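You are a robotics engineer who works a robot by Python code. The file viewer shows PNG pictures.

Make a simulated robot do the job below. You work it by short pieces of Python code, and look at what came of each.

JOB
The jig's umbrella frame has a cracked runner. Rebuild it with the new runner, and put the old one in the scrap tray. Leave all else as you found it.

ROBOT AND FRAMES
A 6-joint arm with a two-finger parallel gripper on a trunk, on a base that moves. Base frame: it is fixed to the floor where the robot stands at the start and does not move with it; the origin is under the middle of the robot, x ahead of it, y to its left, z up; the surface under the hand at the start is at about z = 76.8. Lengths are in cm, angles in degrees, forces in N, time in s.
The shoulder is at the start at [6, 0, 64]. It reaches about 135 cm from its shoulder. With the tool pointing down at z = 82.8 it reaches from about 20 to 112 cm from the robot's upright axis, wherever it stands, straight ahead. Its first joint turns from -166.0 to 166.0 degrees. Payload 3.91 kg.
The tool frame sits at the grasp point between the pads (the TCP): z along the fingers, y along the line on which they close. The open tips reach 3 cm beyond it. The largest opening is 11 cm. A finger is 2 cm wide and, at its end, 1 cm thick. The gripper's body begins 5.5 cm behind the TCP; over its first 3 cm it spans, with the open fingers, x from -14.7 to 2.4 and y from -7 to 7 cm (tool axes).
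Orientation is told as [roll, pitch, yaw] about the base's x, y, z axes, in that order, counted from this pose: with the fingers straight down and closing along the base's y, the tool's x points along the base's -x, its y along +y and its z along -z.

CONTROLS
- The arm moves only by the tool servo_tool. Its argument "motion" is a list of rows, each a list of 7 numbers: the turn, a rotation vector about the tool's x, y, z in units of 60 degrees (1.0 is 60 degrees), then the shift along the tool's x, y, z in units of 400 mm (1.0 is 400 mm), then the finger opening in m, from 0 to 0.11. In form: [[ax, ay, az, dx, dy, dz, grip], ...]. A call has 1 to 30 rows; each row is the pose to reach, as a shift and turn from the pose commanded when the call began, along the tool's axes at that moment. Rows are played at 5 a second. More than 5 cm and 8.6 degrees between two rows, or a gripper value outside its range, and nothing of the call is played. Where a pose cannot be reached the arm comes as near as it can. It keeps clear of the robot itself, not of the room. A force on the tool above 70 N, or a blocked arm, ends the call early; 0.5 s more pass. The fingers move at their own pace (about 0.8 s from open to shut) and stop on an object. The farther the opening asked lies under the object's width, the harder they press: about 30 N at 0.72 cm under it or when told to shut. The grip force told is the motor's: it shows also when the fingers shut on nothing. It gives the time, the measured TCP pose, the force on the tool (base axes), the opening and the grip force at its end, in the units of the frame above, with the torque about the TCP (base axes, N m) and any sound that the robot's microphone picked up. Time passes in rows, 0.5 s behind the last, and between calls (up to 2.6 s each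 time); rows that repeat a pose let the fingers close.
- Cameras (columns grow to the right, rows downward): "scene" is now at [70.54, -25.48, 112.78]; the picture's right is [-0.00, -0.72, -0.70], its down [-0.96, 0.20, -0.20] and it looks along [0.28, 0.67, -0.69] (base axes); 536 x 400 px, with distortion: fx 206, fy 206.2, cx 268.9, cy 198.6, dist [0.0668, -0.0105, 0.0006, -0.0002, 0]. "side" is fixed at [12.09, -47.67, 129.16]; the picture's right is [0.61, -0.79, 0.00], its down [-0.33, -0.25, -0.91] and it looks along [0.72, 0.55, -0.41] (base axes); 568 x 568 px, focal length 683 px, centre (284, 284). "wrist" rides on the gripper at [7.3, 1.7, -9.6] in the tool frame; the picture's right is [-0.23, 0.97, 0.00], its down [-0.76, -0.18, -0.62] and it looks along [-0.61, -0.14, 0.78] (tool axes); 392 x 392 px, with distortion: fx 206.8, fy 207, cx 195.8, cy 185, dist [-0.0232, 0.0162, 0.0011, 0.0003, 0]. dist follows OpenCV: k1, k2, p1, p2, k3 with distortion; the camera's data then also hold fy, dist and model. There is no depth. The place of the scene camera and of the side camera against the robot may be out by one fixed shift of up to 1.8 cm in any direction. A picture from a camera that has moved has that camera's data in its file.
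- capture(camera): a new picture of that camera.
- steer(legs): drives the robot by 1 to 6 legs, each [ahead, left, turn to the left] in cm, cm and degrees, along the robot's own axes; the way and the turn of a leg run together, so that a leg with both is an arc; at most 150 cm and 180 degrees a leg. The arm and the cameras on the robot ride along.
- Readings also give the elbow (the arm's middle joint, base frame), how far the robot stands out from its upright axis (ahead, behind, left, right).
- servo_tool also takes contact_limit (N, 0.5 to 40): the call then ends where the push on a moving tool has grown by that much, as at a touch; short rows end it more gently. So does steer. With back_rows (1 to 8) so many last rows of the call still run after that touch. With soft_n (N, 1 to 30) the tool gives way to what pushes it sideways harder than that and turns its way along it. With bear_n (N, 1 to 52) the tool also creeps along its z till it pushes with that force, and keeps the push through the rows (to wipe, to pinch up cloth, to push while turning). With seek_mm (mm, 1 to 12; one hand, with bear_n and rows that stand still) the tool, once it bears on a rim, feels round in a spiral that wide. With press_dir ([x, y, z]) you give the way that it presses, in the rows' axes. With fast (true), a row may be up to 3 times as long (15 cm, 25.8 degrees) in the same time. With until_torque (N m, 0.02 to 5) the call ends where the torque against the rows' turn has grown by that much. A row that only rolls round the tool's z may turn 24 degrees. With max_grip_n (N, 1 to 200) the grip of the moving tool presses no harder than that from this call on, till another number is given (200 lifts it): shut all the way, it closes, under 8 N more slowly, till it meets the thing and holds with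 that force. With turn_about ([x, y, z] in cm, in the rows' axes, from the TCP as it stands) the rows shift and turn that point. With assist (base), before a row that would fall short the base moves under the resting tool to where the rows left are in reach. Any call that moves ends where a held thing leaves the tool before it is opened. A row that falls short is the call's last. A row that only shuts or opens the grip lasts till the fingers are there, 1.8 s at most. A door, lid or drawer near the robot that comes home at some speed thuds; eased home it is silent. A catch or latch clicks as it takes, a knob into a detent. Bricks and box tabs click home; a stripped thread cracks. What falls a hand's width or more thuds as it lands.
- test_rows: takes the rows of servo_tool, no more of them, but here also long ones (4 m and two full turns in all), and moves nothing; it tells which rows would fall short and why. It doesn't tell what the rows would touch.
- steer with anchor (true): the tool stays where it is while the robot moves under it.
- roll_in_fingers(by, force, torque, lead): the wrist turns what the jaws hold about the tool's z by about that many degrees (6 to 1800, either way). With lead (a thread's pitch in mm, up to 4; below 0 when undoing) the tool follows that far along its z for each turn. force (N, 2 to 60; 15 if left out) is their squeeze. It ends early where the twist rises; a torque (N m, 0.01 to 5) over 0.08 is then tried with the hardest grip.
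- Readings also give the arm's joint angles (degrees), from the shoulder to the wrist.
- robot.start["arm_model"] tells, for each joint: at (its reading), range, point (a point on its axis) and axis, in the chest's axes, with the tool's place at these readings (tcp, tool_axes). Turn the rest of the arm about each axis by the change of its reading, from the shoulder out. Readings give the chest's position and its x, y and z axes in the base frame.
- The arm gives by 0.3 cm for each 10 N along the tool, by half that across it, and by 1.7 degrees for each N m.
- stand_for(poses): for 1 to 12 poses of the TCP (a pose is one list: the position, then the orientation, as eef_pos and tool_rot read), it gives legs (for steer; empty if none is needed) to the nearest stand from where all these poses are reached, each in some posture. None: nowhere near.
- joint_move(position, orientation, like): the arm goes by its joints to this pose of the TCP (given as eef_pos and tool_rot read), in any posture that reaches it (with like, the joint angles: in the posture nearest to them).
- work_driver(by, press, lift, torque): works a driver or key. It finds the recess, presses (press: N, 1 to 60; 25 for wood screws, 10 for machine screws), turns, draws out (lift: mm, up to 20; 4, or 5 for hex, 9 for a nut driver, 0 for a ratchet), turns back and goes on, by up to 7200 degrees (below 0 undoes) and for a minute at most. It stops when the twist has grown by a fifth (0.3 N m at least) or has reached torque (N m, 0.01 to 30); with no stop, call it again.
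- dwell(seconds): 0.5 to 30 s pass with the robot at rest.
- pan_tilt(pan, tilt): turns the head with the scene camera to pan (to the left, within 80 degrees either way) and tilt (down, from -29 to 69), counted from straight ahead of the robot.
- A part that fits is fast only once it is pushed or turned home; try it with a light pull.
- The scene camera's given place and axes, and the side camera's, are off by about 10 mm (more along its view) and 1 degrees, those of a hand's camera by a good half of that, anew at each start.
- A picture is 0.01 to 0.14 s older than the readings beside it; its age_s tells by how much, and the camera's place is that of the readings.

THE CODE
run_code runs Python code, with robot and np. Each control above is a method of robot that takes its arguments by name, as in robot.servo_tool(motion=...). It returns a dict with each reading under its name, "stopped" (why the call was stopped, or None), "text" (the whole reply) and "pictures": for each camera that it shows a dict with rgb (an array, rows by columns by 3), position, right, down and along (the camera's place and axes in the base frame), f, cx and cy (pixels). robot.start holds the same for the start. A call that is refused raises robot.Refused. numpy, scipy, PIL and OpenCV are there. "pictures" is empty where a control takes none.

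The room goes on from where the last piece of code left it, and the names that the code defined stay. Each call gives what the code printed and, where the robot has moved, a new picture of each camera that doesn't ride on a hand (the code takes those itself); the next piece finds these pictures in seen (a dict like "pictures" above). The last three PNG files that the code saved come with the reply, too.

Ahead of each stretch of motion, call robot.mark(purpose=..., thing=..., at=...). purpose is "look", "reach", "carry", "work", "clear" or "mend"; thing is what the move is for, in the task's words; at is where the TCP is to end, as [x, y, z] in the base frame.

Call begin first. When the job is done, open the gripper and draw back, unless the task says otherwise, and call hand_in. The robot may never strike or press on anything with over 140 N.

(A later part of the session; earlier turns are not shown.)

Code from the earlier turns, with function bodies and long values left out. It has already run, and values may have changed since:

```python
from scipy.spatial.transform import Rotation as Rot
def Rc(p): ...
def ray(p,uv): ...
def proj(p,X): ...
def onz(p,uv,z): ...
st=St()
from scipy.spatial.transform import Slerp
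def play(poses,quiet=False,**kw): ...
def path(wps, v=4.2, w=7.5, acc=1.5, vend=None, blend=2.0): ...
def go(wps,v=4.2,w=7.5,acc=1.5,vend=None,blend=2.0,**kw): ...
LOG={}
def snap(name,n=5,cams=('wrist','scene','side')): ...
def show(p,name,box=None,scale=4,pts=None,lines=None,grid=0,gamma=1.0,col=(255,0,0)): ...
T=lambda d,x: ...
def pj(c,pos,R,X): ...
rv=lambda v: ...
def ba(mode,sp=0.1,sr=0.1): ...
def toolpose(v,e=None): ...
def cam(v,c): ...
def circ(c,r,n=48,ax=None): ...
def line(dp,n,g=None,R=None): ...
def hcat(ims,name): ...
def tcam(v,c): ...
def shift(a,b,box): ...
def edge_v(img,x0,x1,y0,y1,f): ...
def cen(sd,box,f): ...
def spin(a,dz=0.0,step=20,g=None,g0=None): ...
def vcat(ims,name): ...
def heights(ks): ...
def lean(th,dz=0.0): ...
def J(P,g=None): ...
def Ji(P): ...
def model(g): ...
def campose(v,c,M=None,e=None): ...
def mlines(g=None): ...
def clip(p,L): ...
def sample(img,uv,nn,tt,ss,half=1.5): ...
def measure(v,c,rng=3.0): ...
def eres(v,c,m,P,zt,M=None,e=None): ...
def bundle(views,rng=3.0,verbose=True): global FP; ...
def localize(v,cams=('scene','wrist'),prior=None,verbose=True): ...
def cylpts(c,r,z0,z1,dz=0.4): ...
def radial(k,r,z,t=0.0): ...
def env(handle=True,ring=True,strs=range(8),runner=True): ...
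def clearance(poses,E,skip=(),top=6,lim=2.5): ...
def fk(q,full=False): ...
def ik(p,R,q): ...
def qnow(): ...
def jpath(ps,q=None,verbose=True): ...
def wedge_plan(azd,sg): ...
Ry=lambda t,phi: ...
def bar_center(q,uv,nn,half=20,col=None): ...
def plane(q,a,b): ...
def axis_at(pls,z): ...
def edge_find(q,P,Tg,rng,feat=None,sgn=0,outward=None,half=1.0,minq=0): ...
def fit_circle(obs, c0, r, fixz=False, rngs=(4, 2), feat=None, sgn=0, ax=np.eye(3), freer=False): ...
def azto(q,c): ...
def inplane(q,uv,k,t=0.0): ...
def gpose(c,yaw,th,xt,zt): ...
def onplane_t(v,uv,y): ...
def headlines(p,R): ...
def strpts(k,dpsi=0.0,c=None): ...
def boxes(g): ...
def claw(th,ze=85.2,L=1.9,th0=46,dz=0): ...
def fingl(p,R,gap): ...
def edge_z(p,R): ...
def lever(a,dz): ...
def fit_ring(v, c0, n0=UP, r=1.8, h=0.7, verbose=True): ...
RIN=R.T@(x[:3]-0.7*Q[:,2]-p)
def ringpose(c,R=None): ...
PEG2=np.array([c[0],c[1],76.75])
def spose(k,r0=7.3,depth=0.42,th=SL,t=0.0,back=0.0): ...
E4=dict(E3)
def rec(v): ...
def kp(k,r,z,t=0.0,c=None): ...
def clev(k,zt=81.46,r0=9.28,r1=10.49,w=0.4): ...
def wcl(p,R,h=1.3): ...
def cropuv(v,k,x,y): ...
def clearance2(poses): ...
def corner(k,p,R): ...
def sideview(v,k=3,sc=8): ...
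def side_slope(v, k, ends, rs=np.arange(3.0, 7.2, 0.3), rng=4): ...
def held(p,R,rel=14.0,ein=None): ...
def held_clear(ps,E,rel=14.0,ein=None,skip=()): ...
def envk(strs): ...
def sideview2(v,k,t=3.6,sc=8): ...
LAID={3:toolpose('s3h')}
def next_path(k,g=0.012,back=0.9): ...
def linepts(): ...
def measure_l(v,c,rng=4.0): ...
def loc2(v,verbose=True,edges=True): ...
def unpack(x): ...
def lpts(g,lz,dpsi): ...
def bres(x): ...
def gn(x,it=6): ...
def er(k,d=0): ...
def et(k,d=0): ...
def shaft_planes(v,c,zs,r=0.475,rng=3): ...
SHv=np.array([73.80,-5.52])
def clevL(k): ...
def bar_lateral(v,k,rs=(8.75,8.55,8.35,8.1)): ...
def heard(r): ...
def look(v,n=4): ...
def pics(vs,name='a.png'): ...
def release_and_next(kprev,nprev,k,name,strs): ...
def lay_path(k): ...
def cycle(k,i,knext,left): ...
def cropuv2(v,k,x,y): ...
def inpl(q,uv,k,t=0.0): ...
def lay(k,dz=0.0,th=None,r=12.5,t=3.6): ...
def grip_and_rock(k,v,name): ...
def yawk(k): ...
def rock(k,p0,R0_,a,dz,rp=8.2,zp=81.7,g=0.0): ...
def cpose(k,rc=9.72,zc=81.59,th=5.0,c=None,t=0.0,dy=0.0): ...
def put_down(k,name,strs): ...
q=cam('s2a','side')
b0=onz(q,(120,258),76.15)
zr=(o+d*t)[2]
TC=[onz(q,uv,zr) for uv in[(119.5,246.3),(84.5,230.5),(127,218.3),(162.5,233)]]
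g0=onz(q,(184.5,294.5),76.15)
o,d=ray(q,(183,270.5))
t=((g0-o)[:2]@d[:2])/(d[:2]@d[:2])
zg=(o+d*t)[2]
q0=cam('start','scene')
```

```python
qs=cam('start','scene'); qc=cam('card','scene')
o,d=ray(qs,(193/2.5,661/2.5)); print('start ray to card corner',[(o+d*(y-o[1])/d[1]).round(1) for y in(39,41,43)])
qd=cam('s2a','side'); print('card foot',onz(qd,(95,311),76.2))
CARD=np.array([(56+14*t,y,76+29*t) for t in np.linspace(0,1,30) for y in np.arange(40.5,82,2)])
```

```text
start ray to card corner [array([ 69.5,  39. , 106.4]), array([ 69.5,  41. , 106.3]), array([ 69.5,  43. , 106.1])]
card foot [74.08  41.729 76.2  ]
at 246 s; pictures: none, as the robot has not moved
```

```python
CARD=np.array([(56+13.5*t,y,76+30.3*t) for t in np.linspace(0,1,40) for y in np.arange(40.5,82,1.5)])
def arm_card(Q):
    best=99
    for q in Q:
        p,R,pts,ax=fk(q,True); a,b=pts[4]-ax[3]*55,pts[4]
        for s in np.linspace(0,1,23):
            X=a*(1-s)+b*s; best=min(best,np.linalg.norm(CARD-X,axis=1).min()-(7.5-2.5*s))
    return round(best,1)
def upose(c,yaw=-89.6,th=40): return gpose(c,yaw,th,0,2.0)
E5=envk([]); E5['ribs']=np.array([kp(k,r,z,t) for k in range(8) if k!=6 for r in np.arange(2,20.3,0.4) for t in(-.25,.25) for z in(80.1,80.65)])
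E5['shaft']=cylpts(SHv,0.475,81,96.0,0.1); E5['runner']=np.vstack([cylpts(SHv,0.78,84.7,87.6),cylpts(SHv,1.75,83.55,84.85)]); E5['card']=CARD
xs,ys=np.meshgrid(np.arange(87.9,96.1,0.8),np.arange(34.2,47.6,0.8)); E5['green']=np.vstack([np.c_[xs.ravel(),ys.ravel(),np.full(xs.size,z)] for z in(78,79.5,80.85)]+[cylpts((91.8,40.8),1.7,81,82.1)])
E5['tray']=np.vstack([np.linspace(TC[i],TC[(i+1)%4],30) for i in range(4)]); E5['bench']=E5['bench']*[1,1,0]+[0,0,76.2]
pU,RU=upose([*SHv,86.6])
tip0=st.p+st.R@np.array([0,0,3.]); Rs=Slerp([0,1],Rot.from_matrix([st.R,RU]))
Ra,Rb=Rs(0.12).as_matrix(),Rs(0.75).as_matrix()
wps=[(st.p+[0,0,1.2],st.R,0.011),(tip0+[0,0,6]-Ra[:,2]*3,Ra,0.012),(np.r_[SHv+[-2.5,-5.5],88.0]-Rb[:,2]*3,Rb,0.026),(pU-RU[:,2]*3.0,RU,0.028),(pU,RU,0.026)]
ps=path(wps,v=3.0,w=7.8,acc=0.9,vend=0.5,blend=1.5)
print(len(ps),clearance2(ps)); clearance(ps,E5,top=6); Q=jpath(ps)
TR=np.array([99.3,60.6,79.5])
sv=(st.p.copy(),st.R.copy(),st.g); st.p,st.R,st.g=pU,RU,0.016
ps2=path([(upose([*SHv,101.5])[0],RU,0.016),(upose([93,35,93])[0],RU,0.016),(upose(TR+[0,0,6])[0],RU,0.016),(upose(TR)[0],RU,0.016)],v=4.2,acc=1.0,vend=0.6,blend=2.2); st.p,st.R,st.g=sv
Q2=jpath(ps2,Q[-1]); print(len(ps2),arm_card(Q2)); clearance(ps2[1:],{k:v for k,v in E5.items() if k!='runner'},top=8)
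```

```text
19 (2.8, 4)
clear: [((0.36, 18), ('f+', 'runner')), ((0.37, 18), ('f-', 'runner')), ((0.83, 18), ('f+', 'shaft')), ((0.83, 18), ('f-', 'shaft')), ((0.87, 18), ('F-', 'shaft')), ((0.88, 18), ('F+', 'shaft'))]
q end [16. 14. 99. 38. 83. 63.] margin [145.  85.  33. 126.  30.   2.] maxstep [1. 2. 2. 4. 2. 9.] min|q5| 72.0
q end [-26.  51.  44.  38.  69. 107.] margin [138.  66.  37. 123.  21.  62.] maxstep [3. 3. 5. 1. 3. 3.] min|q5| 69.0
28 2.6
clear: [((0.29, 24), ('head2', 'green')), ((0.33, 2), ('f+', 'shaft')), ((0.33, 2), ('f-', 'shaft')), ((0.39, 0), ('F+', 'shaft')), ((0.39, 0), ('F-', 'shaft')), ((1.95, 26), ('f+', 'bench')), ((1.95, 26), ('f-', 'bench')), ((2.03, 26), ('lens', 'bench'))]
at 246 s; pictures: none, as the robot has not moved
```

```python
robot.mark(purpose='reach',thing='cracked runner',at=[float(x) for x in pU])
r=play(ps); p,R=look('u0'); print(shaft_planes('u0','scene',(85.6,86.0),.78).round(3))
q=cam('u0','scene'); show(q,'a.png',scale=2.5,gamma=0.6,lines=[circ((*SHv,z),r_) for z,r_ in[(84.85,1.75),(83.55,1.75),(81.7,1.8)]])
show(LOG['u0']['wrist'],'b.png',scale=2.5,gamma=0.8)
```

```text
t 250.6 pos [74.05, -6.83, 88.2] rot [0.3, 40.3, -89.3] F [0.5, 0.3, -0.8] T [-0.01, -0.02, 0.03] gap 2.72 gf 0.1 stop None
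   | joints allow a turn about the tool's z of: [110.0, -230.0]
loc u0 e [-0.138  0.002  0.052  0.085  0.044  0.073] sd [0.012 0.006 0.01 ] [('s', 49, 0.07), ('w', 73, 0.13), ('s', 47, 0.06)] true [73.912 -6.828 88.252] [  0.244  40.386 -89.263]
[[85.6    0.063  0.797 -1.    -0.007]
 [86.     0.069  0.797 -1.    -0.007]]
at 251 s; pictures: scene, side, a.png, b.png
```

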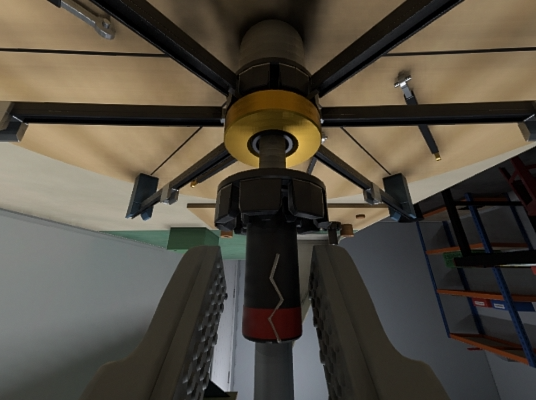

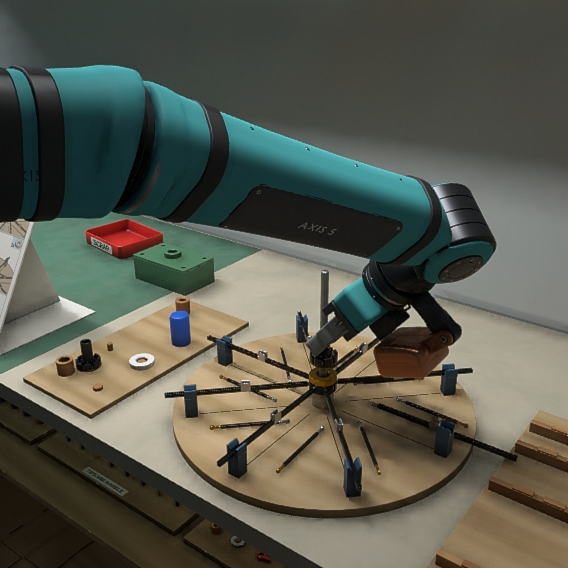

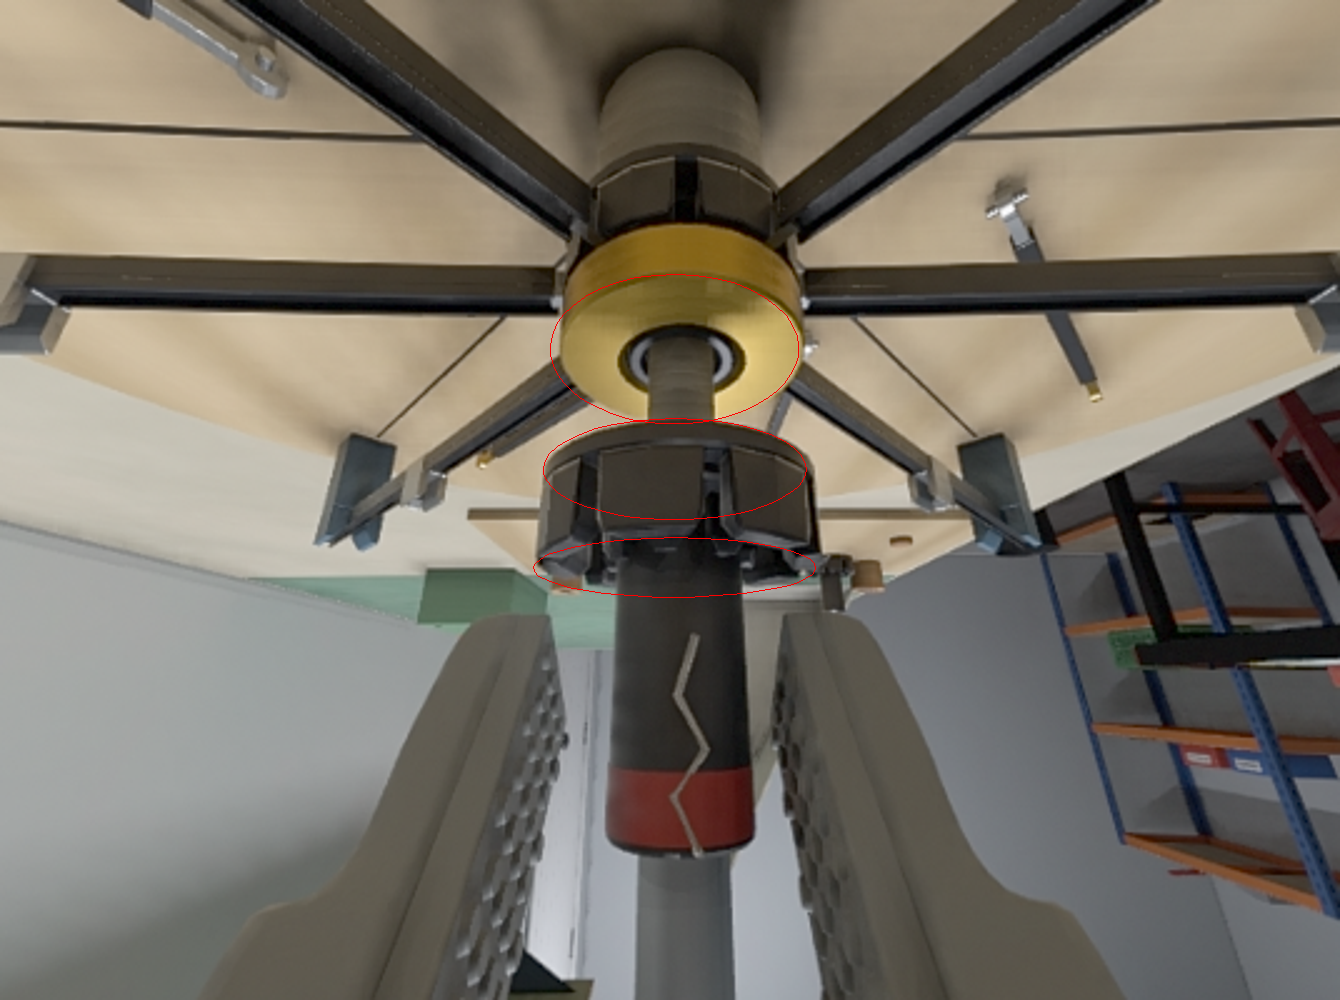

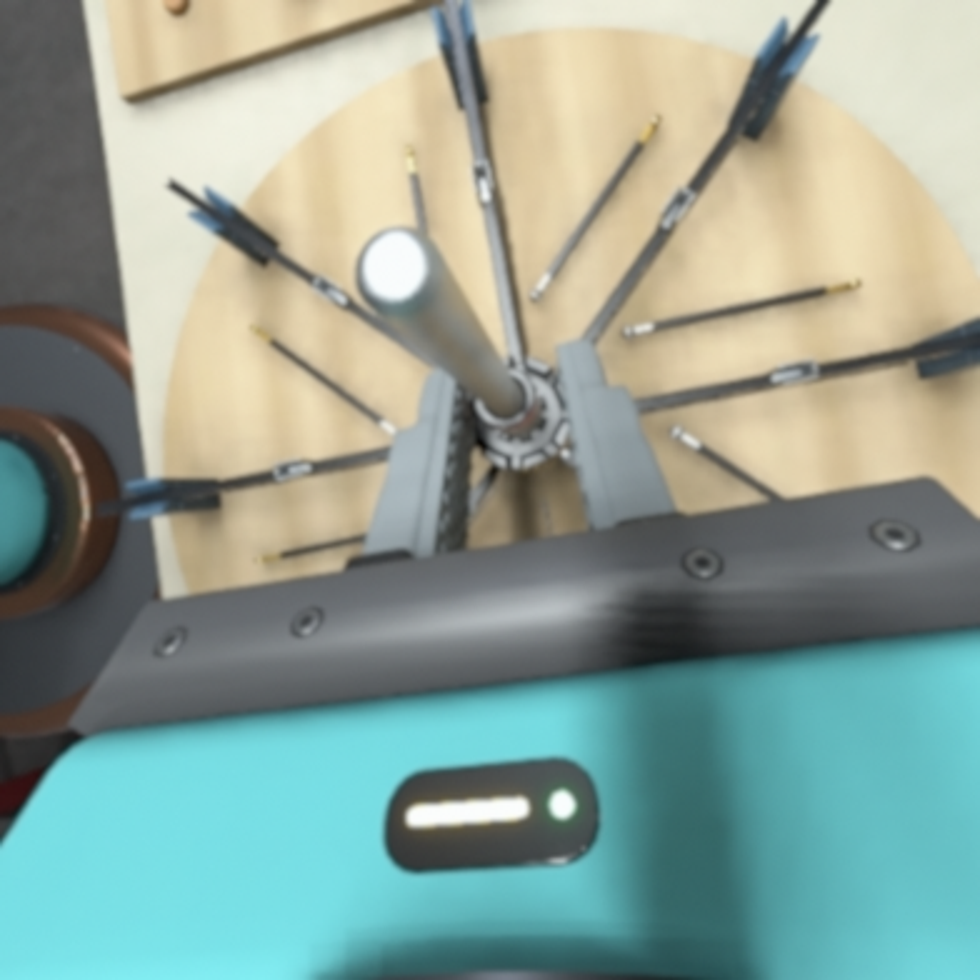

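```python
pt,Rt=toolpose('u0'); c=pt+Rt@np.array([0,0,2.0]); print(c)
d=np.array([73.74-c[0],0,0])*0.85
r=play([(st.p+d,st.R,0.022),(st.p+d,st.R,0.0)])
robot.mark(purpose='carry',thing='cracked runner to the scrap tray',at=[float(x) for x in upose(TR)[0]])
r=play([(st.p+[0,0,z],st.R,0.0) for z in(0.3,0.8)]); p,R=look('u1')
q=cam('u1','scene'); show(q,'a.png',box=(170,0,370,380),scale=2.7,gamma=0.6,lines=[circ((73.74,-5.52,z),r_) for z,r_ in[(84.85,1.75),(83.55,1.75),(81.7,1.8)]])
```

```text
[73.904 -5.532 86.729]
t 251.2 pos [73.73, -6.81, 88.11] rot [0.2, 40.3, -89.3] F [1.0, -0.7, -0.1] T [-0.02, -0.01, 0.0] gap 1.5 gf 29.7 stop None
   | joints allow a turn about the tool's z of: [110.0, -230.0]
t 252.1 pos [73.69, -6.83, 88.77] rot [0.1, 40.3, -89.4] F [-0.3, -0.5, 0.1] T [0.0, -0.04, 0.0] gap 1.5 gf 30.3 stop None
   | joints allow a turn about the tool's z of: [110.0, -230.0]
loc u1 e [ 0.006  0.019  0.064  0.112 -0.026 -0.022] sd [0.011 0.005 0.01 ] [('s', 50, 0.13), ('w', 76, 0.15), ('s', 52, 0.12)] true [73.696 -6.811 88.834] [  0.136  40.412 -89.399]
at 252 s; pictures: scene, side, a.png
```

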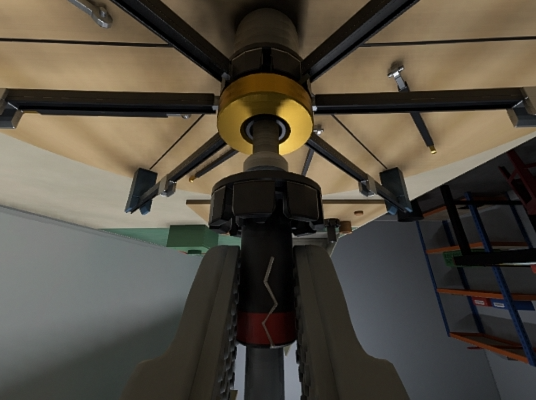

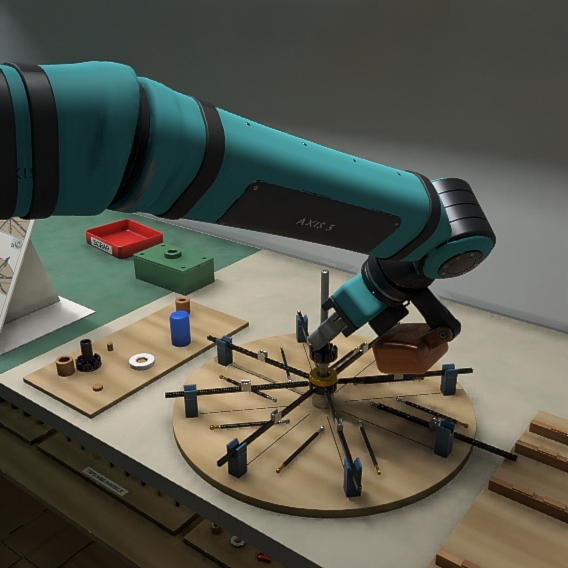

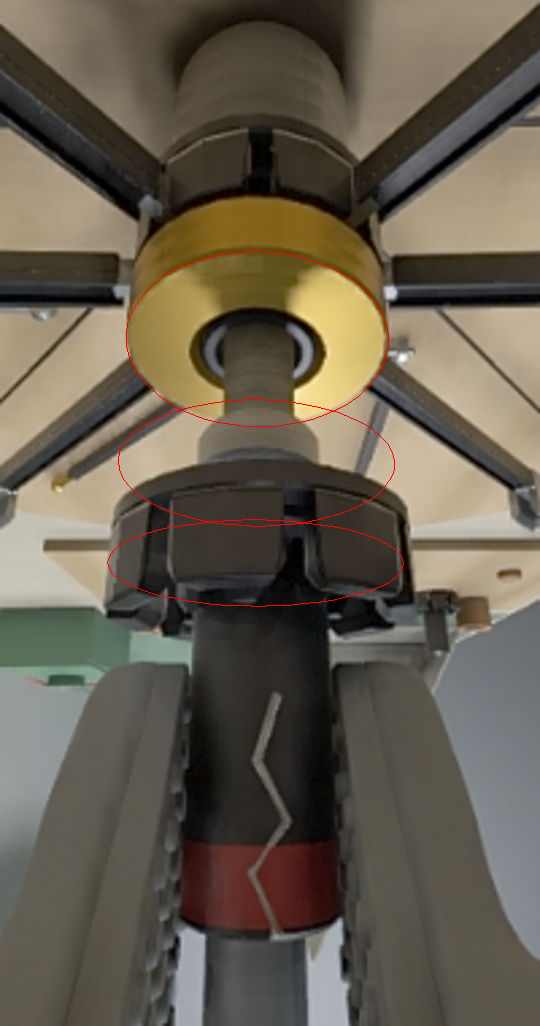

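```python
pt,Rt=toolpose('u1'); print(pt-st.p)
TR=np.array([99.8,60.8,79.5]); RUc=st.R.copy()
top=st.p.copy(); top[2]=upose([*SHv,101.8])[0][2]; top[0]+=0.05
ps2=path([(top,RUc,0.0),(upose([93,33,94])[0],RU,0.0),(upose(TR+[0,0,5.5])[0],RU,0.0)],v=4.0,acc=0.7,vend=0.8,blend=2.2)
Q2=jpath(ps2); print(len(ps2),arm_card(Q2),[np.round(p+R@np.array([0,0,2.]),1) for p,R,g in ps2[3:8]])
r=play(ps2); snap('u2',4)
qs,qw=cam('u2','scene'),cam('u2','wrist')
L=[np.array(TC+[TC[0]]),circ((TR[0],TR[1],76.45),1.75)]
hcat([show(qs,None,scale=2,gamma=0.7,lines=L),show(qw,None,scale=2,gamma=0.8,lines=L)],'a.png')
```

```text
[ 0.026 -0.005 -0.098]
q end [-26.  53.  35.  37.  75. 111.] margin [138.  65.  33. 123.  21.  61.] maxstep [3. 3. 4. 1. 3. 2.] min|q5| 74.0
28 2.6 [array([73.7, -5.5, 93.1]), array([73.7, -5.5, 96.2]), array([73.7, -5.5, 99.8]), array([ 74.6,  -3.8, 101.4]), array([ 76.3,  -0.4, 100.8])]
t 258.7 pos [99.99, 59.65, 86.81] rot [0.2, 40.3, -89.4] F [-0.2, 0.7, 0.5] T [0.0, 0.03, 0.06] gap 1.5 gf 30.2 stop None
   | joints allow a turn about the tool's z of: [60.0, -280.0]
at 259 s; pictures: scene, side, a.png
```

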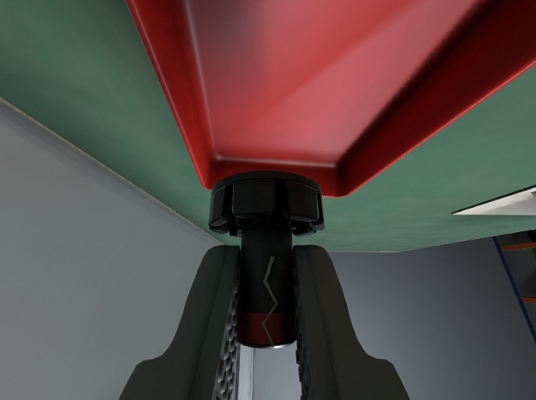

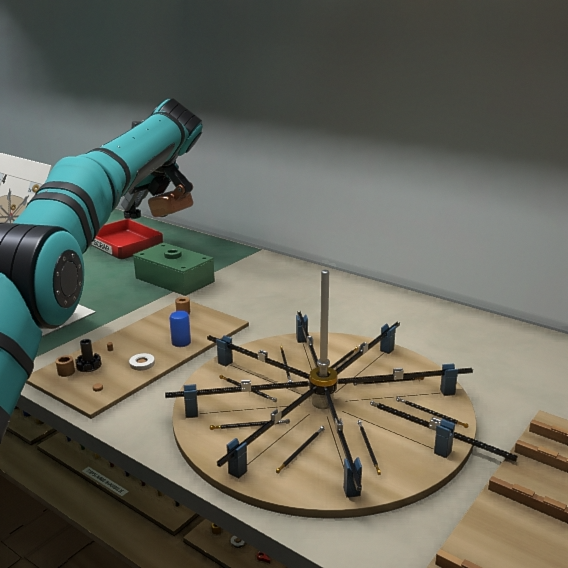

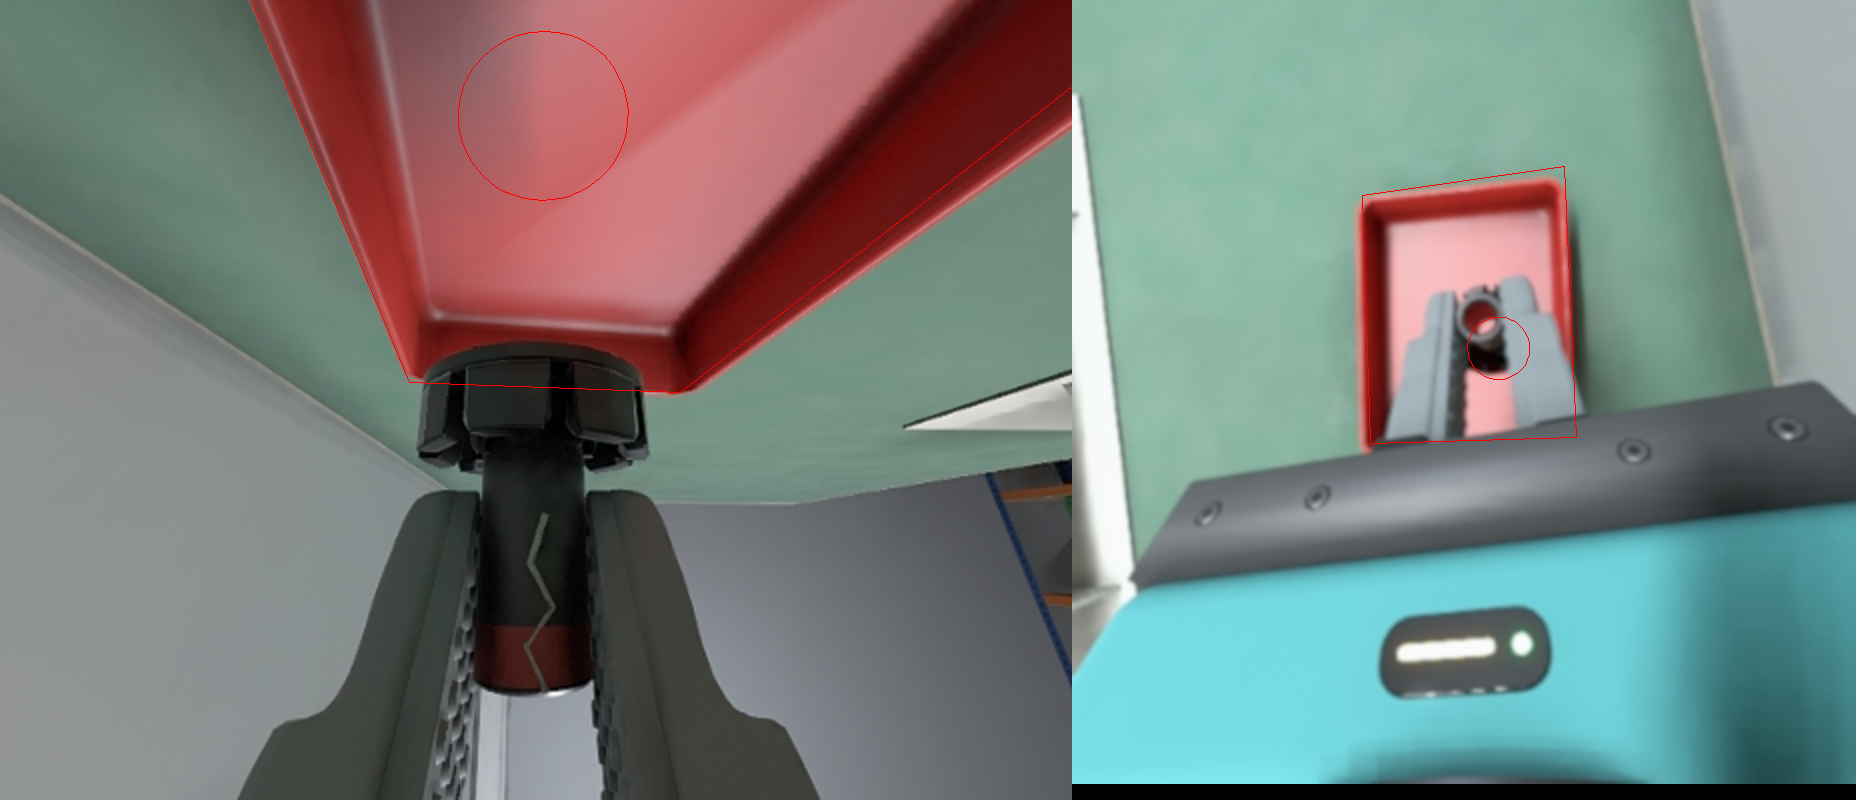

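```python
p1=st.p+[-0.1,0.6,-4.8]
r=go([(p1,st.R,0.0)],v=2.0,acc=0.8,vend=0.7)
r=play([(p1+[0,0,-d],st.R,0.0) for d in(0.4,0.7,0.95,1.2,1.45,1.7)],contact_limit=2.5)
snap('u3',3)
hcat([show(LOG['u3']['scene'],None,scale=2,gamma=0.7),show(LOG['u3']['wrist'],None,scale=2,gamma=0.8)],'a.png')
```

```text
t 260.3 pos [99.77, 60.09, 82.23] rot [0.2, 40.3, -89.4] F [-0.5, -0.2, -0.6] T [-0.01, 0.01, 0.03] gap 1.5 gf 30.0 stop None
   | joints allow a turn about the tool's z of: [60.0, -280.0]
t 262.1 pos [99.79, 60.18, 81.02] rot [0.2, 40.4, -89.3] F [-0.4, 0.2, 1.1] T [0.03, -0.01, 0.0] gap 1.5 gf 30.3 stop stopped in row 6: the force on the tool changed by as much as was asked; the commanded pose now lies on the row's line, as far along as the tool got
   | joints allow a turn about the tool's z of: [60.0, -280.0]
   | stopped in row 6: the force on the tool changed by as much as was asked; the commanded pose now lies on the row's line, as far along as the tool got
at 262 s; pictures: scene, side, a.png
```

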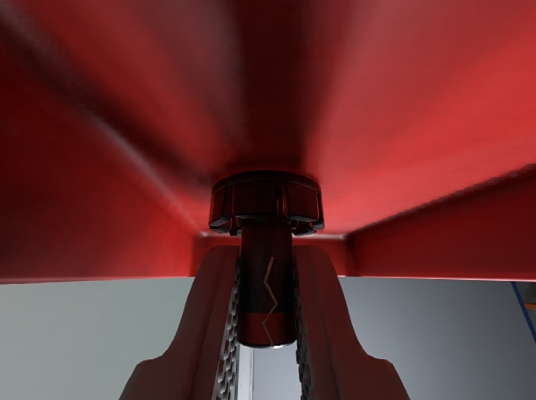

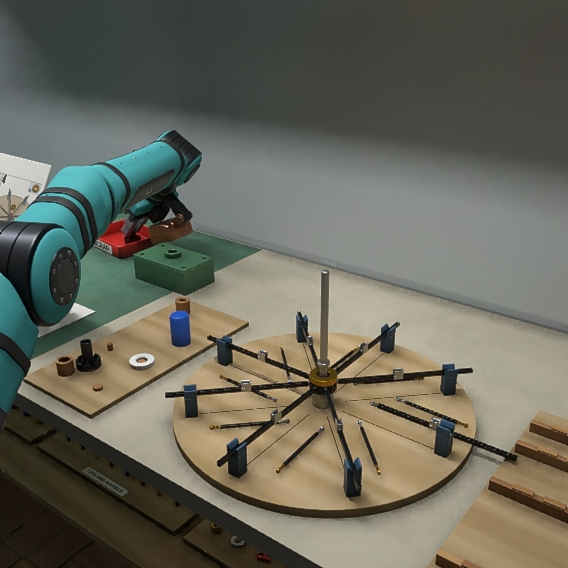

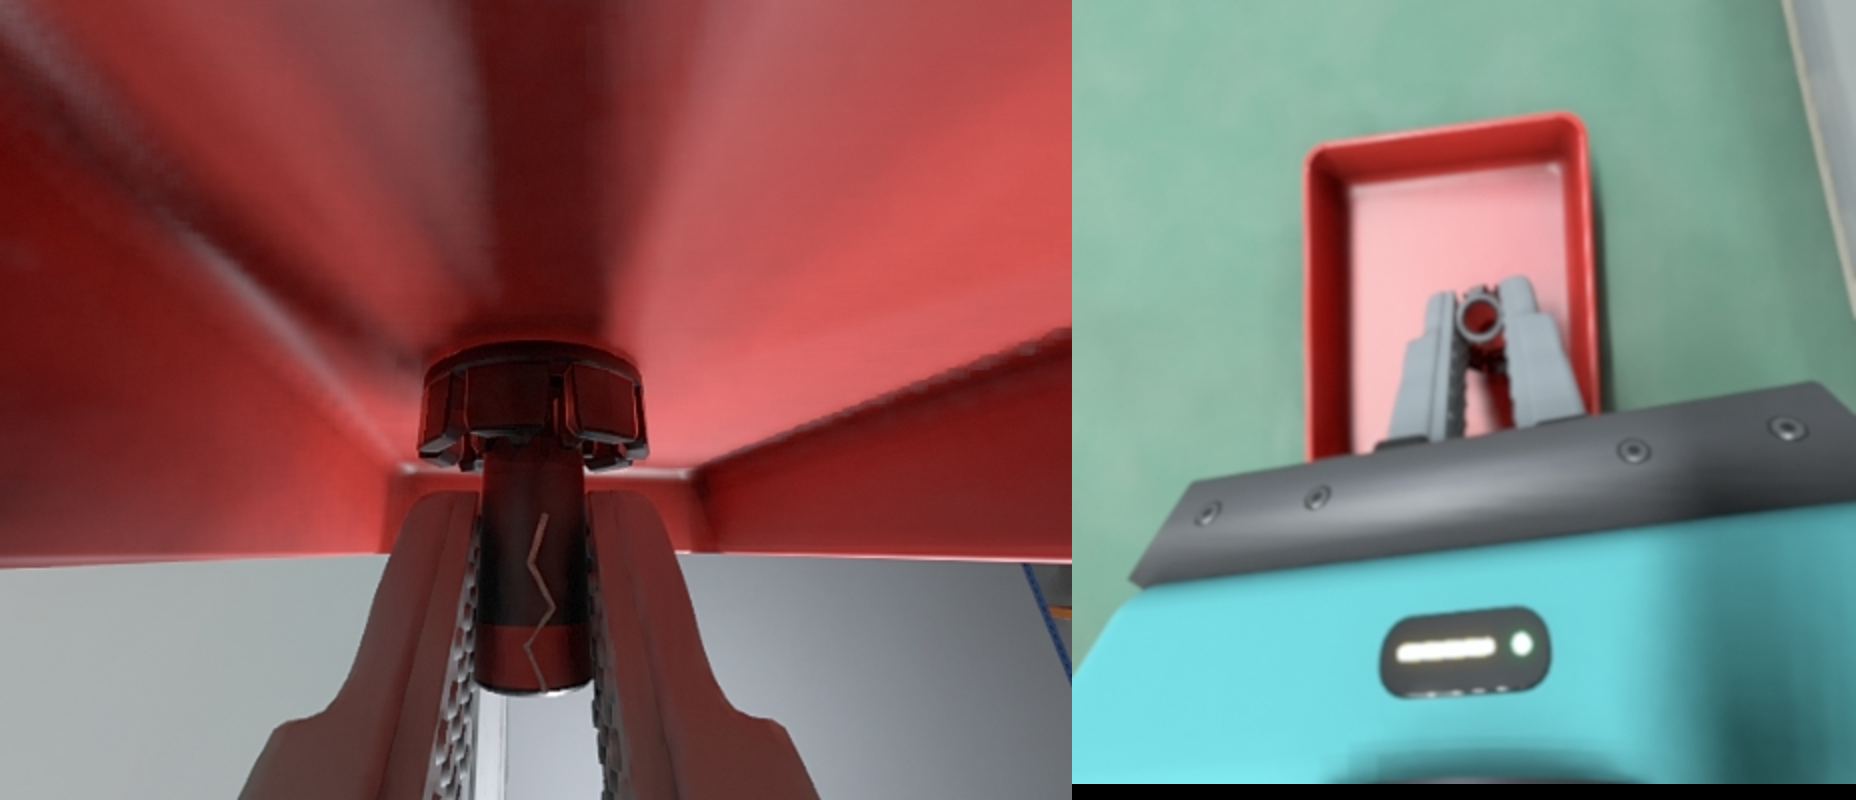

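```python
SHv=np.array([73.76,-5.52])
E5['shaft']=cylpts(SHv,0.475,81,96.0,0.1); E4['shaft']=E5['shaft']
E6={k:v for k,v in E5.items() if k!='runner'}; E6['collar']=cylpts(SHv,0.78,82.6,83.55)
E6['disc']=np.array([(73.72+x,-5.54+y,77.2) for x in np.arange(-19,20,1.) for y in np.arange(-19,20,1.) if np.hypot(x,y)<19.5])
E6['pboard']=np.array([(x,y,76.8) for x in np.arange(54.2,86,1.) for y in np.arange(17.4,32.5,1.)])
E6['wring']=cylpts(PEG2[:2],1.8,76.8,77.5)
for th in(24,25,26,27,28,30,33,36,40):
    p,R=gpose([*SHv,81.3],-112,th,-0.55,3.0); print(th,clearance2([(p,R,0)]),end=' '); clearance([(p,R,0.042)],E6,top=5,skip=[('w','shaft')])
for yaw in(-67.1,-89.6,-112.1,-134.6):
    p,R=gpose([58.6,21.35,77.15],yaw,26,-0.55,3.0); print(yaw,ik(p,R,qnow()).round(0),end=' '); clearance([(p,R,0.042)],E6,top=6,skip=[('f','pboard'),('f','bench')])
```

```text
24 (1.14, 0) clear: [((0.26, 0), ('f+', 'brass')), ((0.29, 0), ('body', 'shaft')), ((0.34, 0), ('f-', 'brass')), ((0.5, 0), ('f+', 'ribs')), ((0.52, 0), ('f-', 'ribs'))]
25 (1.0, 0) clear: [((0.26, 0), ('f+', 'brass')), ((0.34, 0), ('f-', 'brass')), ((0.45, 0), ('body', 'shaft')), ((0.49, 0), ('f+', 'ribs')), ((0.51, 0), ('f-', 'ribs'))]
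26 (0.9, 0) clear: [((0.26, 0), ('f+', 'brass')), ((0.34, 0), ('f-', 'brass')), ((0.48, 0), ('f+', 'ribs')), ((0.5, 0), ('f-', 'ribs')), ((0.6, 0), ('body', 'shaft'))]
27 (0.86, 0) clear: [((0.26, 0), ('f+', 'brass')), ((0.34, 0), ('f-', 'brass')), ((0.48, 0), ('f+', 'ribs')), ((0.5, 0), ('f-', 'ribs')), ((0.76, 0), ('body', 'shaft'))]
28 (0.82, 0) clear: [((0.26, 0), ('f+', 'brass')), ((0.34, 0), ('f-', 'brass')), ((0.47, 0), ('f+', 'ribs')), ((0.49, 0), ('f-', 'ribs')), ((0.91, 0), ('body', 'shaft'))]
30 (0.75, 0) clear: [((0.26, 0), ('f+', 'brass')), ((0.34, 0), ('f-', 'brass')), ((0.46, 0), ('f+', 'ribs')), ((0.48, 0), ('f-', 'ribs')), ((1.22, 0), ('body', 'shaft'))]
33 (0.68, 0) clear: [((0.26, 0), ('f+', 'brass')), ((0.34, 0), ('f-', 'brass')), ((0.45, 0), ('f+', 'ribs')), ((0.47, 0), ('f-', 'ribs')), ((1.32, 0), ('f+', 'collar'))]
36 (0.65, 0) clear: [((0.26, 0), ('f+', 'brass')), ((0.34, 0), ('f-', 'brass')), ((0.43, 0), ('f+', 'ribs')), ((0.46, 0), ('f-', 'ribs')), ((1.28, 0), ('head', 'clevis'))]
40 (0.78, 0) clear: [((0.26, 0), ('f+', 'brass')), ((0.34, 0), ('f-', 'brass')), ((0.42, 0), ('f+', 'ribs')), ((0.44, 0), ('f-', 'ribs')), ((0.79, 0), ('head', 'clevis'))]
-67.1 [-12.   4. 117.  28.  67.  66.] clear: [((0.35, 0), ('head2', 'ribs')), ((1.01, 0), ('head2', 'posts')), ((1.81, 0), ('head', 'ribs'))]
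-89.6 [-12.   0. 121.  31.  57.  85.] clear: [((0.18, 0), ('head2', 'ribs')), ((0.85, 0), ('head2', 'posts')), ((2.18, 0), ('head', 'ribs'))]
-112.1 [-14.  -3. 125.  30.  46. 108.] clear: []
-134.6 [-17.  -5. 127.  20.  37. 138.] clear: []
at 262 s; pictures: none, as the robot has not moved
```

```python
YB=-112.14
pB,RB=gpose([*SHv,81.33],YB,27,-0.55,3.0)
robot.mark(purpose='clear',thing='cracked runner',at=[float(x) for x in st.p+[0,-1.5,6]])
play([(st.p,st.R,0.023)],quiet=True)
st.p=st.p+[0,0,-0.1]
wps=[(st.p+[0,-0.8,6.5],st.R,0.024),(upose([93,33,94])[0],RU,0.035),(pB+[0,0,19.5],RB,0.046),(pB+[0,0,1.3],RB,0.044)]
ps=path(wps,v=4.2,acc=0.9,vend=0.7,blend=2.6)
Q=jpath(ps); print(len(ps),arm_card(Q),clearance2(ps)); clearance(ps[1:],E6,top=6,skip=[('w','shaft')])
robot.mark(purpose='mend',thing='loose brass ring: lift it off to refit the rib',at=[float(x) for x in pB])
r=play(ps[:30]); 
if len(ps)>30: r=play(ps[30:])
p,R=look('b0')
q=cam('b0','scene'); show(q,'a.png',scale=2.5,gamma=0.6,lines=[circ((*SHv,z),r_) for z,r_ in[(81.7,1.8),(81.0,1.8)]])
show(LOG['b0']['side'],'b.png',box=(60,190,260,320),scale=5,gamma=0.8)
```

```text
q end [ 13.   9. 105.  30.  65.  86.] margin [137.  65.  35. 124.  34.  62.] maxstep [3. 4. 6. 1. 4. 3.] min|q5| 65.0
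29 2.4 (2.15, 28)
clear: [((0.76, 27), ('body', 'shaft')), ((0.91, 27), ('f+', 'brass')), ((0.95, 27), ('f-', 'brass')), ((0.99, 0), ('head2', 'green')), ((1.42, 26), ('f+', 'collar')), ((1.42, 26), ('f-', 'collar'))]
t 269.7 pos [73.28, -6.24, 85.85] rot [0.0, 26.8, -112.3] F [0.1, 1.0, -0.4] T [0.0, -0.06, -0.01] gap 4.5 gf 0.0 stop None
   | joints allow a turn about the tool's z of: [80.0, -260.0]
loc b0 e [-0.012 -0.1   -0.042  0.045  0.08   0.029] sd [0.009 0.008 0.012] [('s', 29, 0.36), ('w', 26, 0.17), ('s', 51, 0.08), ('w', 1, 0.23)] true [73.268 -6.34  85.808] [  -0.102   26.811 -112.317]
at 270 s; pictures: scene, side, a.png, b.png
```

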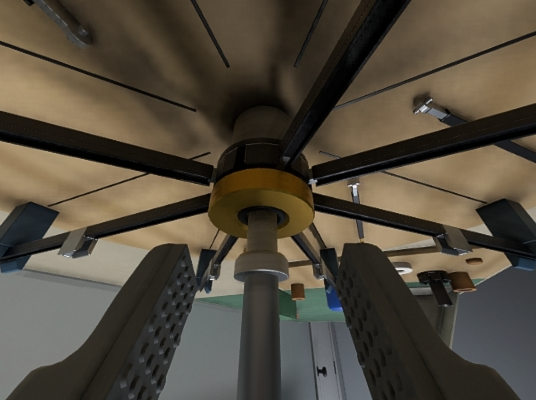

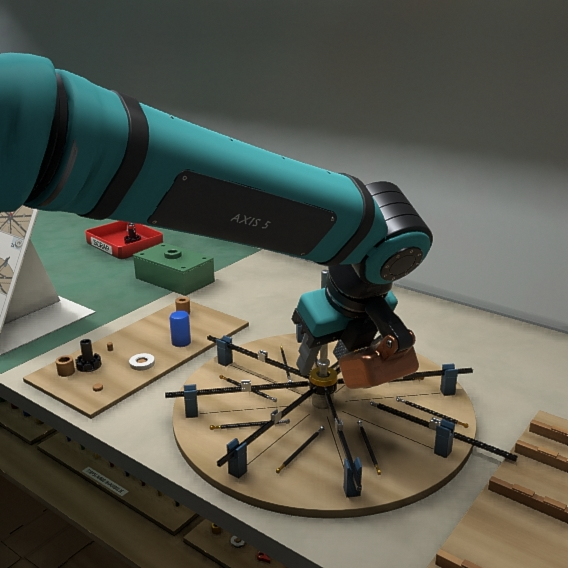

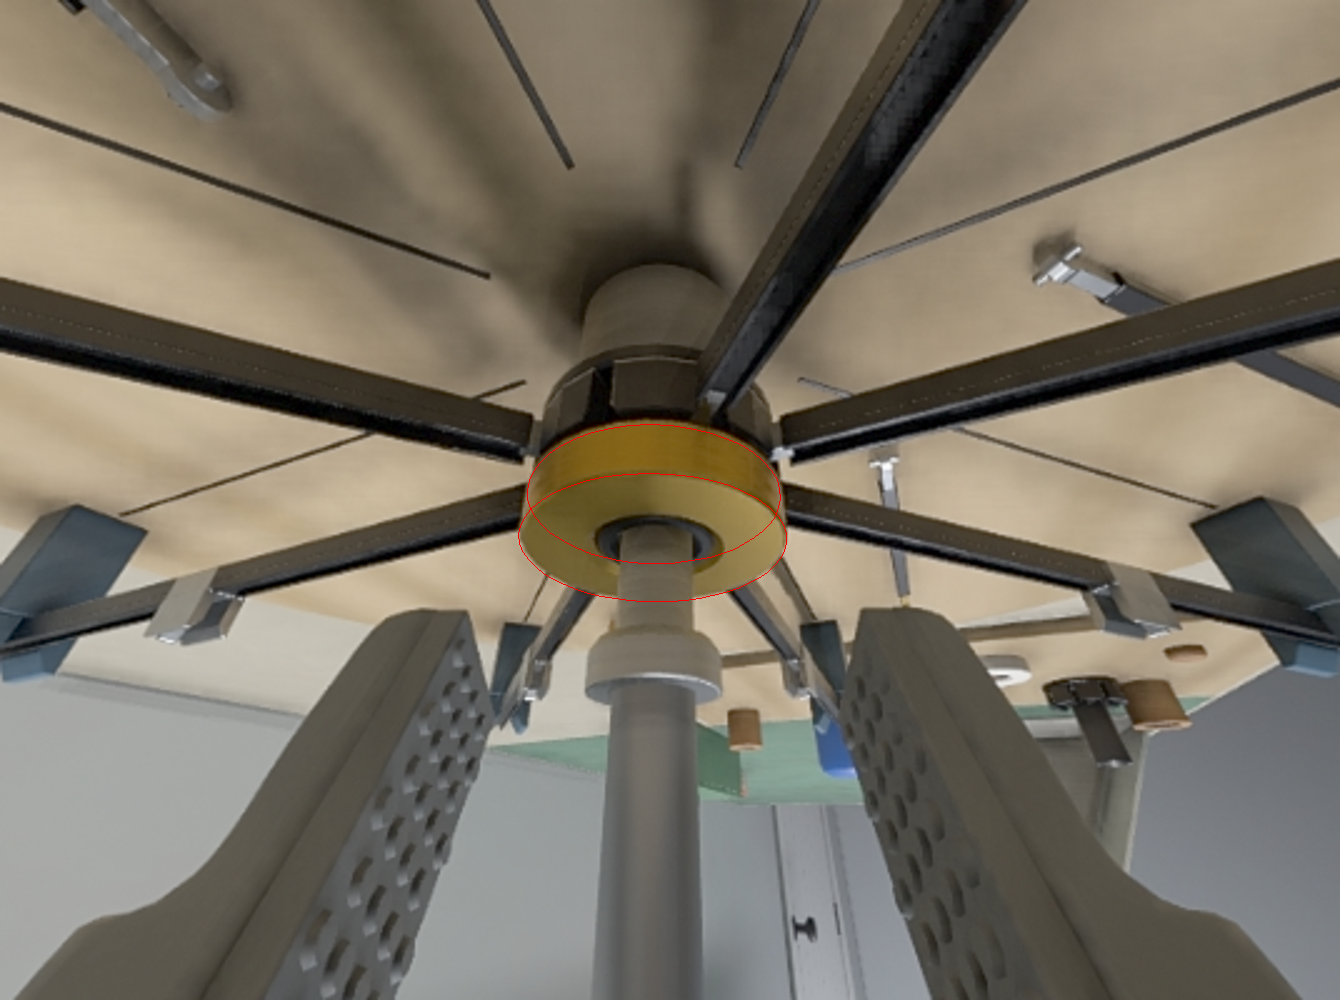

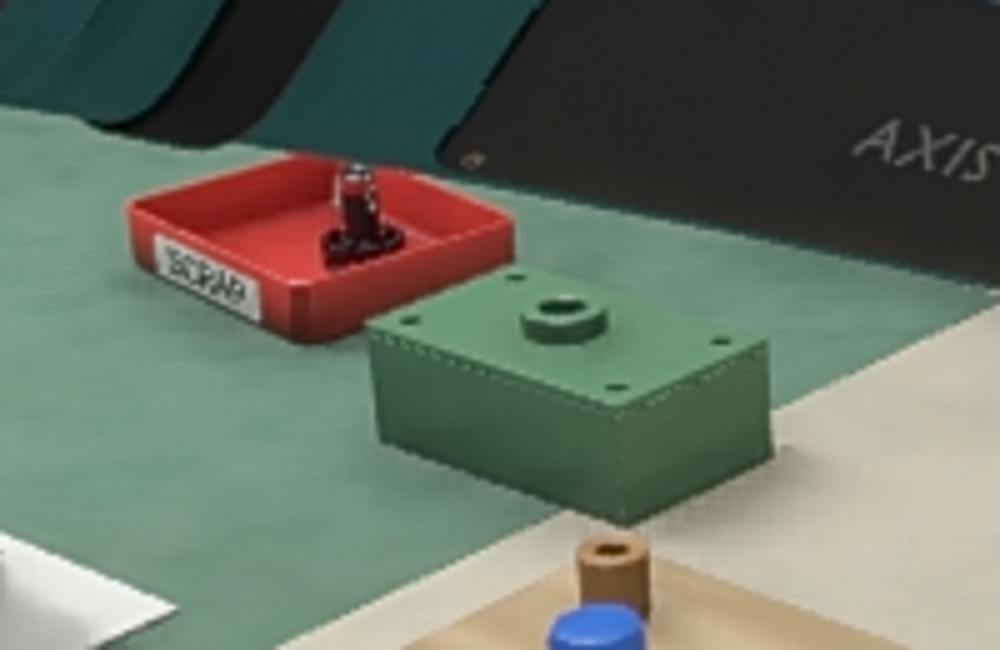

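```python
snap('b0',12); loc2('b0',verbose=False)
xb_=fit_ring('b0',[*SHv,81.7]); 
ims=[]
for v,c0 in(('k1',(73.84,-5.5)),('u1',(73.74,-5.52)),('b0',xb_[:2])):
    q=cam(v,'scene'); c=proj(q,np.array([[*c0,82.2]]))[0]
    ims.append(show(q,None,box=(c[0]-36,c[1]-32,c[0]+36,c[1]+48),scale=8.5,gamma=0.6,grid=10))
hcat(ims,'a.png')
print(shaft_planes('b0','scene',(83.1,83.25,83.4),.78,rng=2.5).round(3)); print(shaft_planes('b0','scene',(82.2,82.4,84,84.5,85.5),.475,rng=2.5).round(3))
q=cam('k5','scene'); p,R=toolpose('k5'); c=proj(q,np.array([p+R@RIN+[0,0,.7]]))[0]
show(q,'b.png',box=(c[0]-70,c[1]-35,c[0]+70,c[1]+30),scale=10,gamma=0.8,lines=[circ(p+R@RIN+[0,0,.7],r_) for r_ in(0.8,0.9,1.0)])
```

```text
ring [73.741 -5.552 81.674  0.048  0.276] 0.27938623867955226 68
[[83.1    0.03   0.801 -0.907  0.422]
 [83.25   0.037  0.814 -0.907  0.422]
 [83.4    0.031  0.809 -0.907  0.422]]
[[82.2    0.021  0.499 -0.907  0.422]
 [82.4    0.033  0.489 -0.907  0.422]
 [84.     0.042  0.5   -0.907  0.422]
 [84.5    0.025  0.487 -0.907  0.422]
 [85.5    0.031  0.492 -0.907  0.422]]
at 270 s; pictures: a.png, b.png
```

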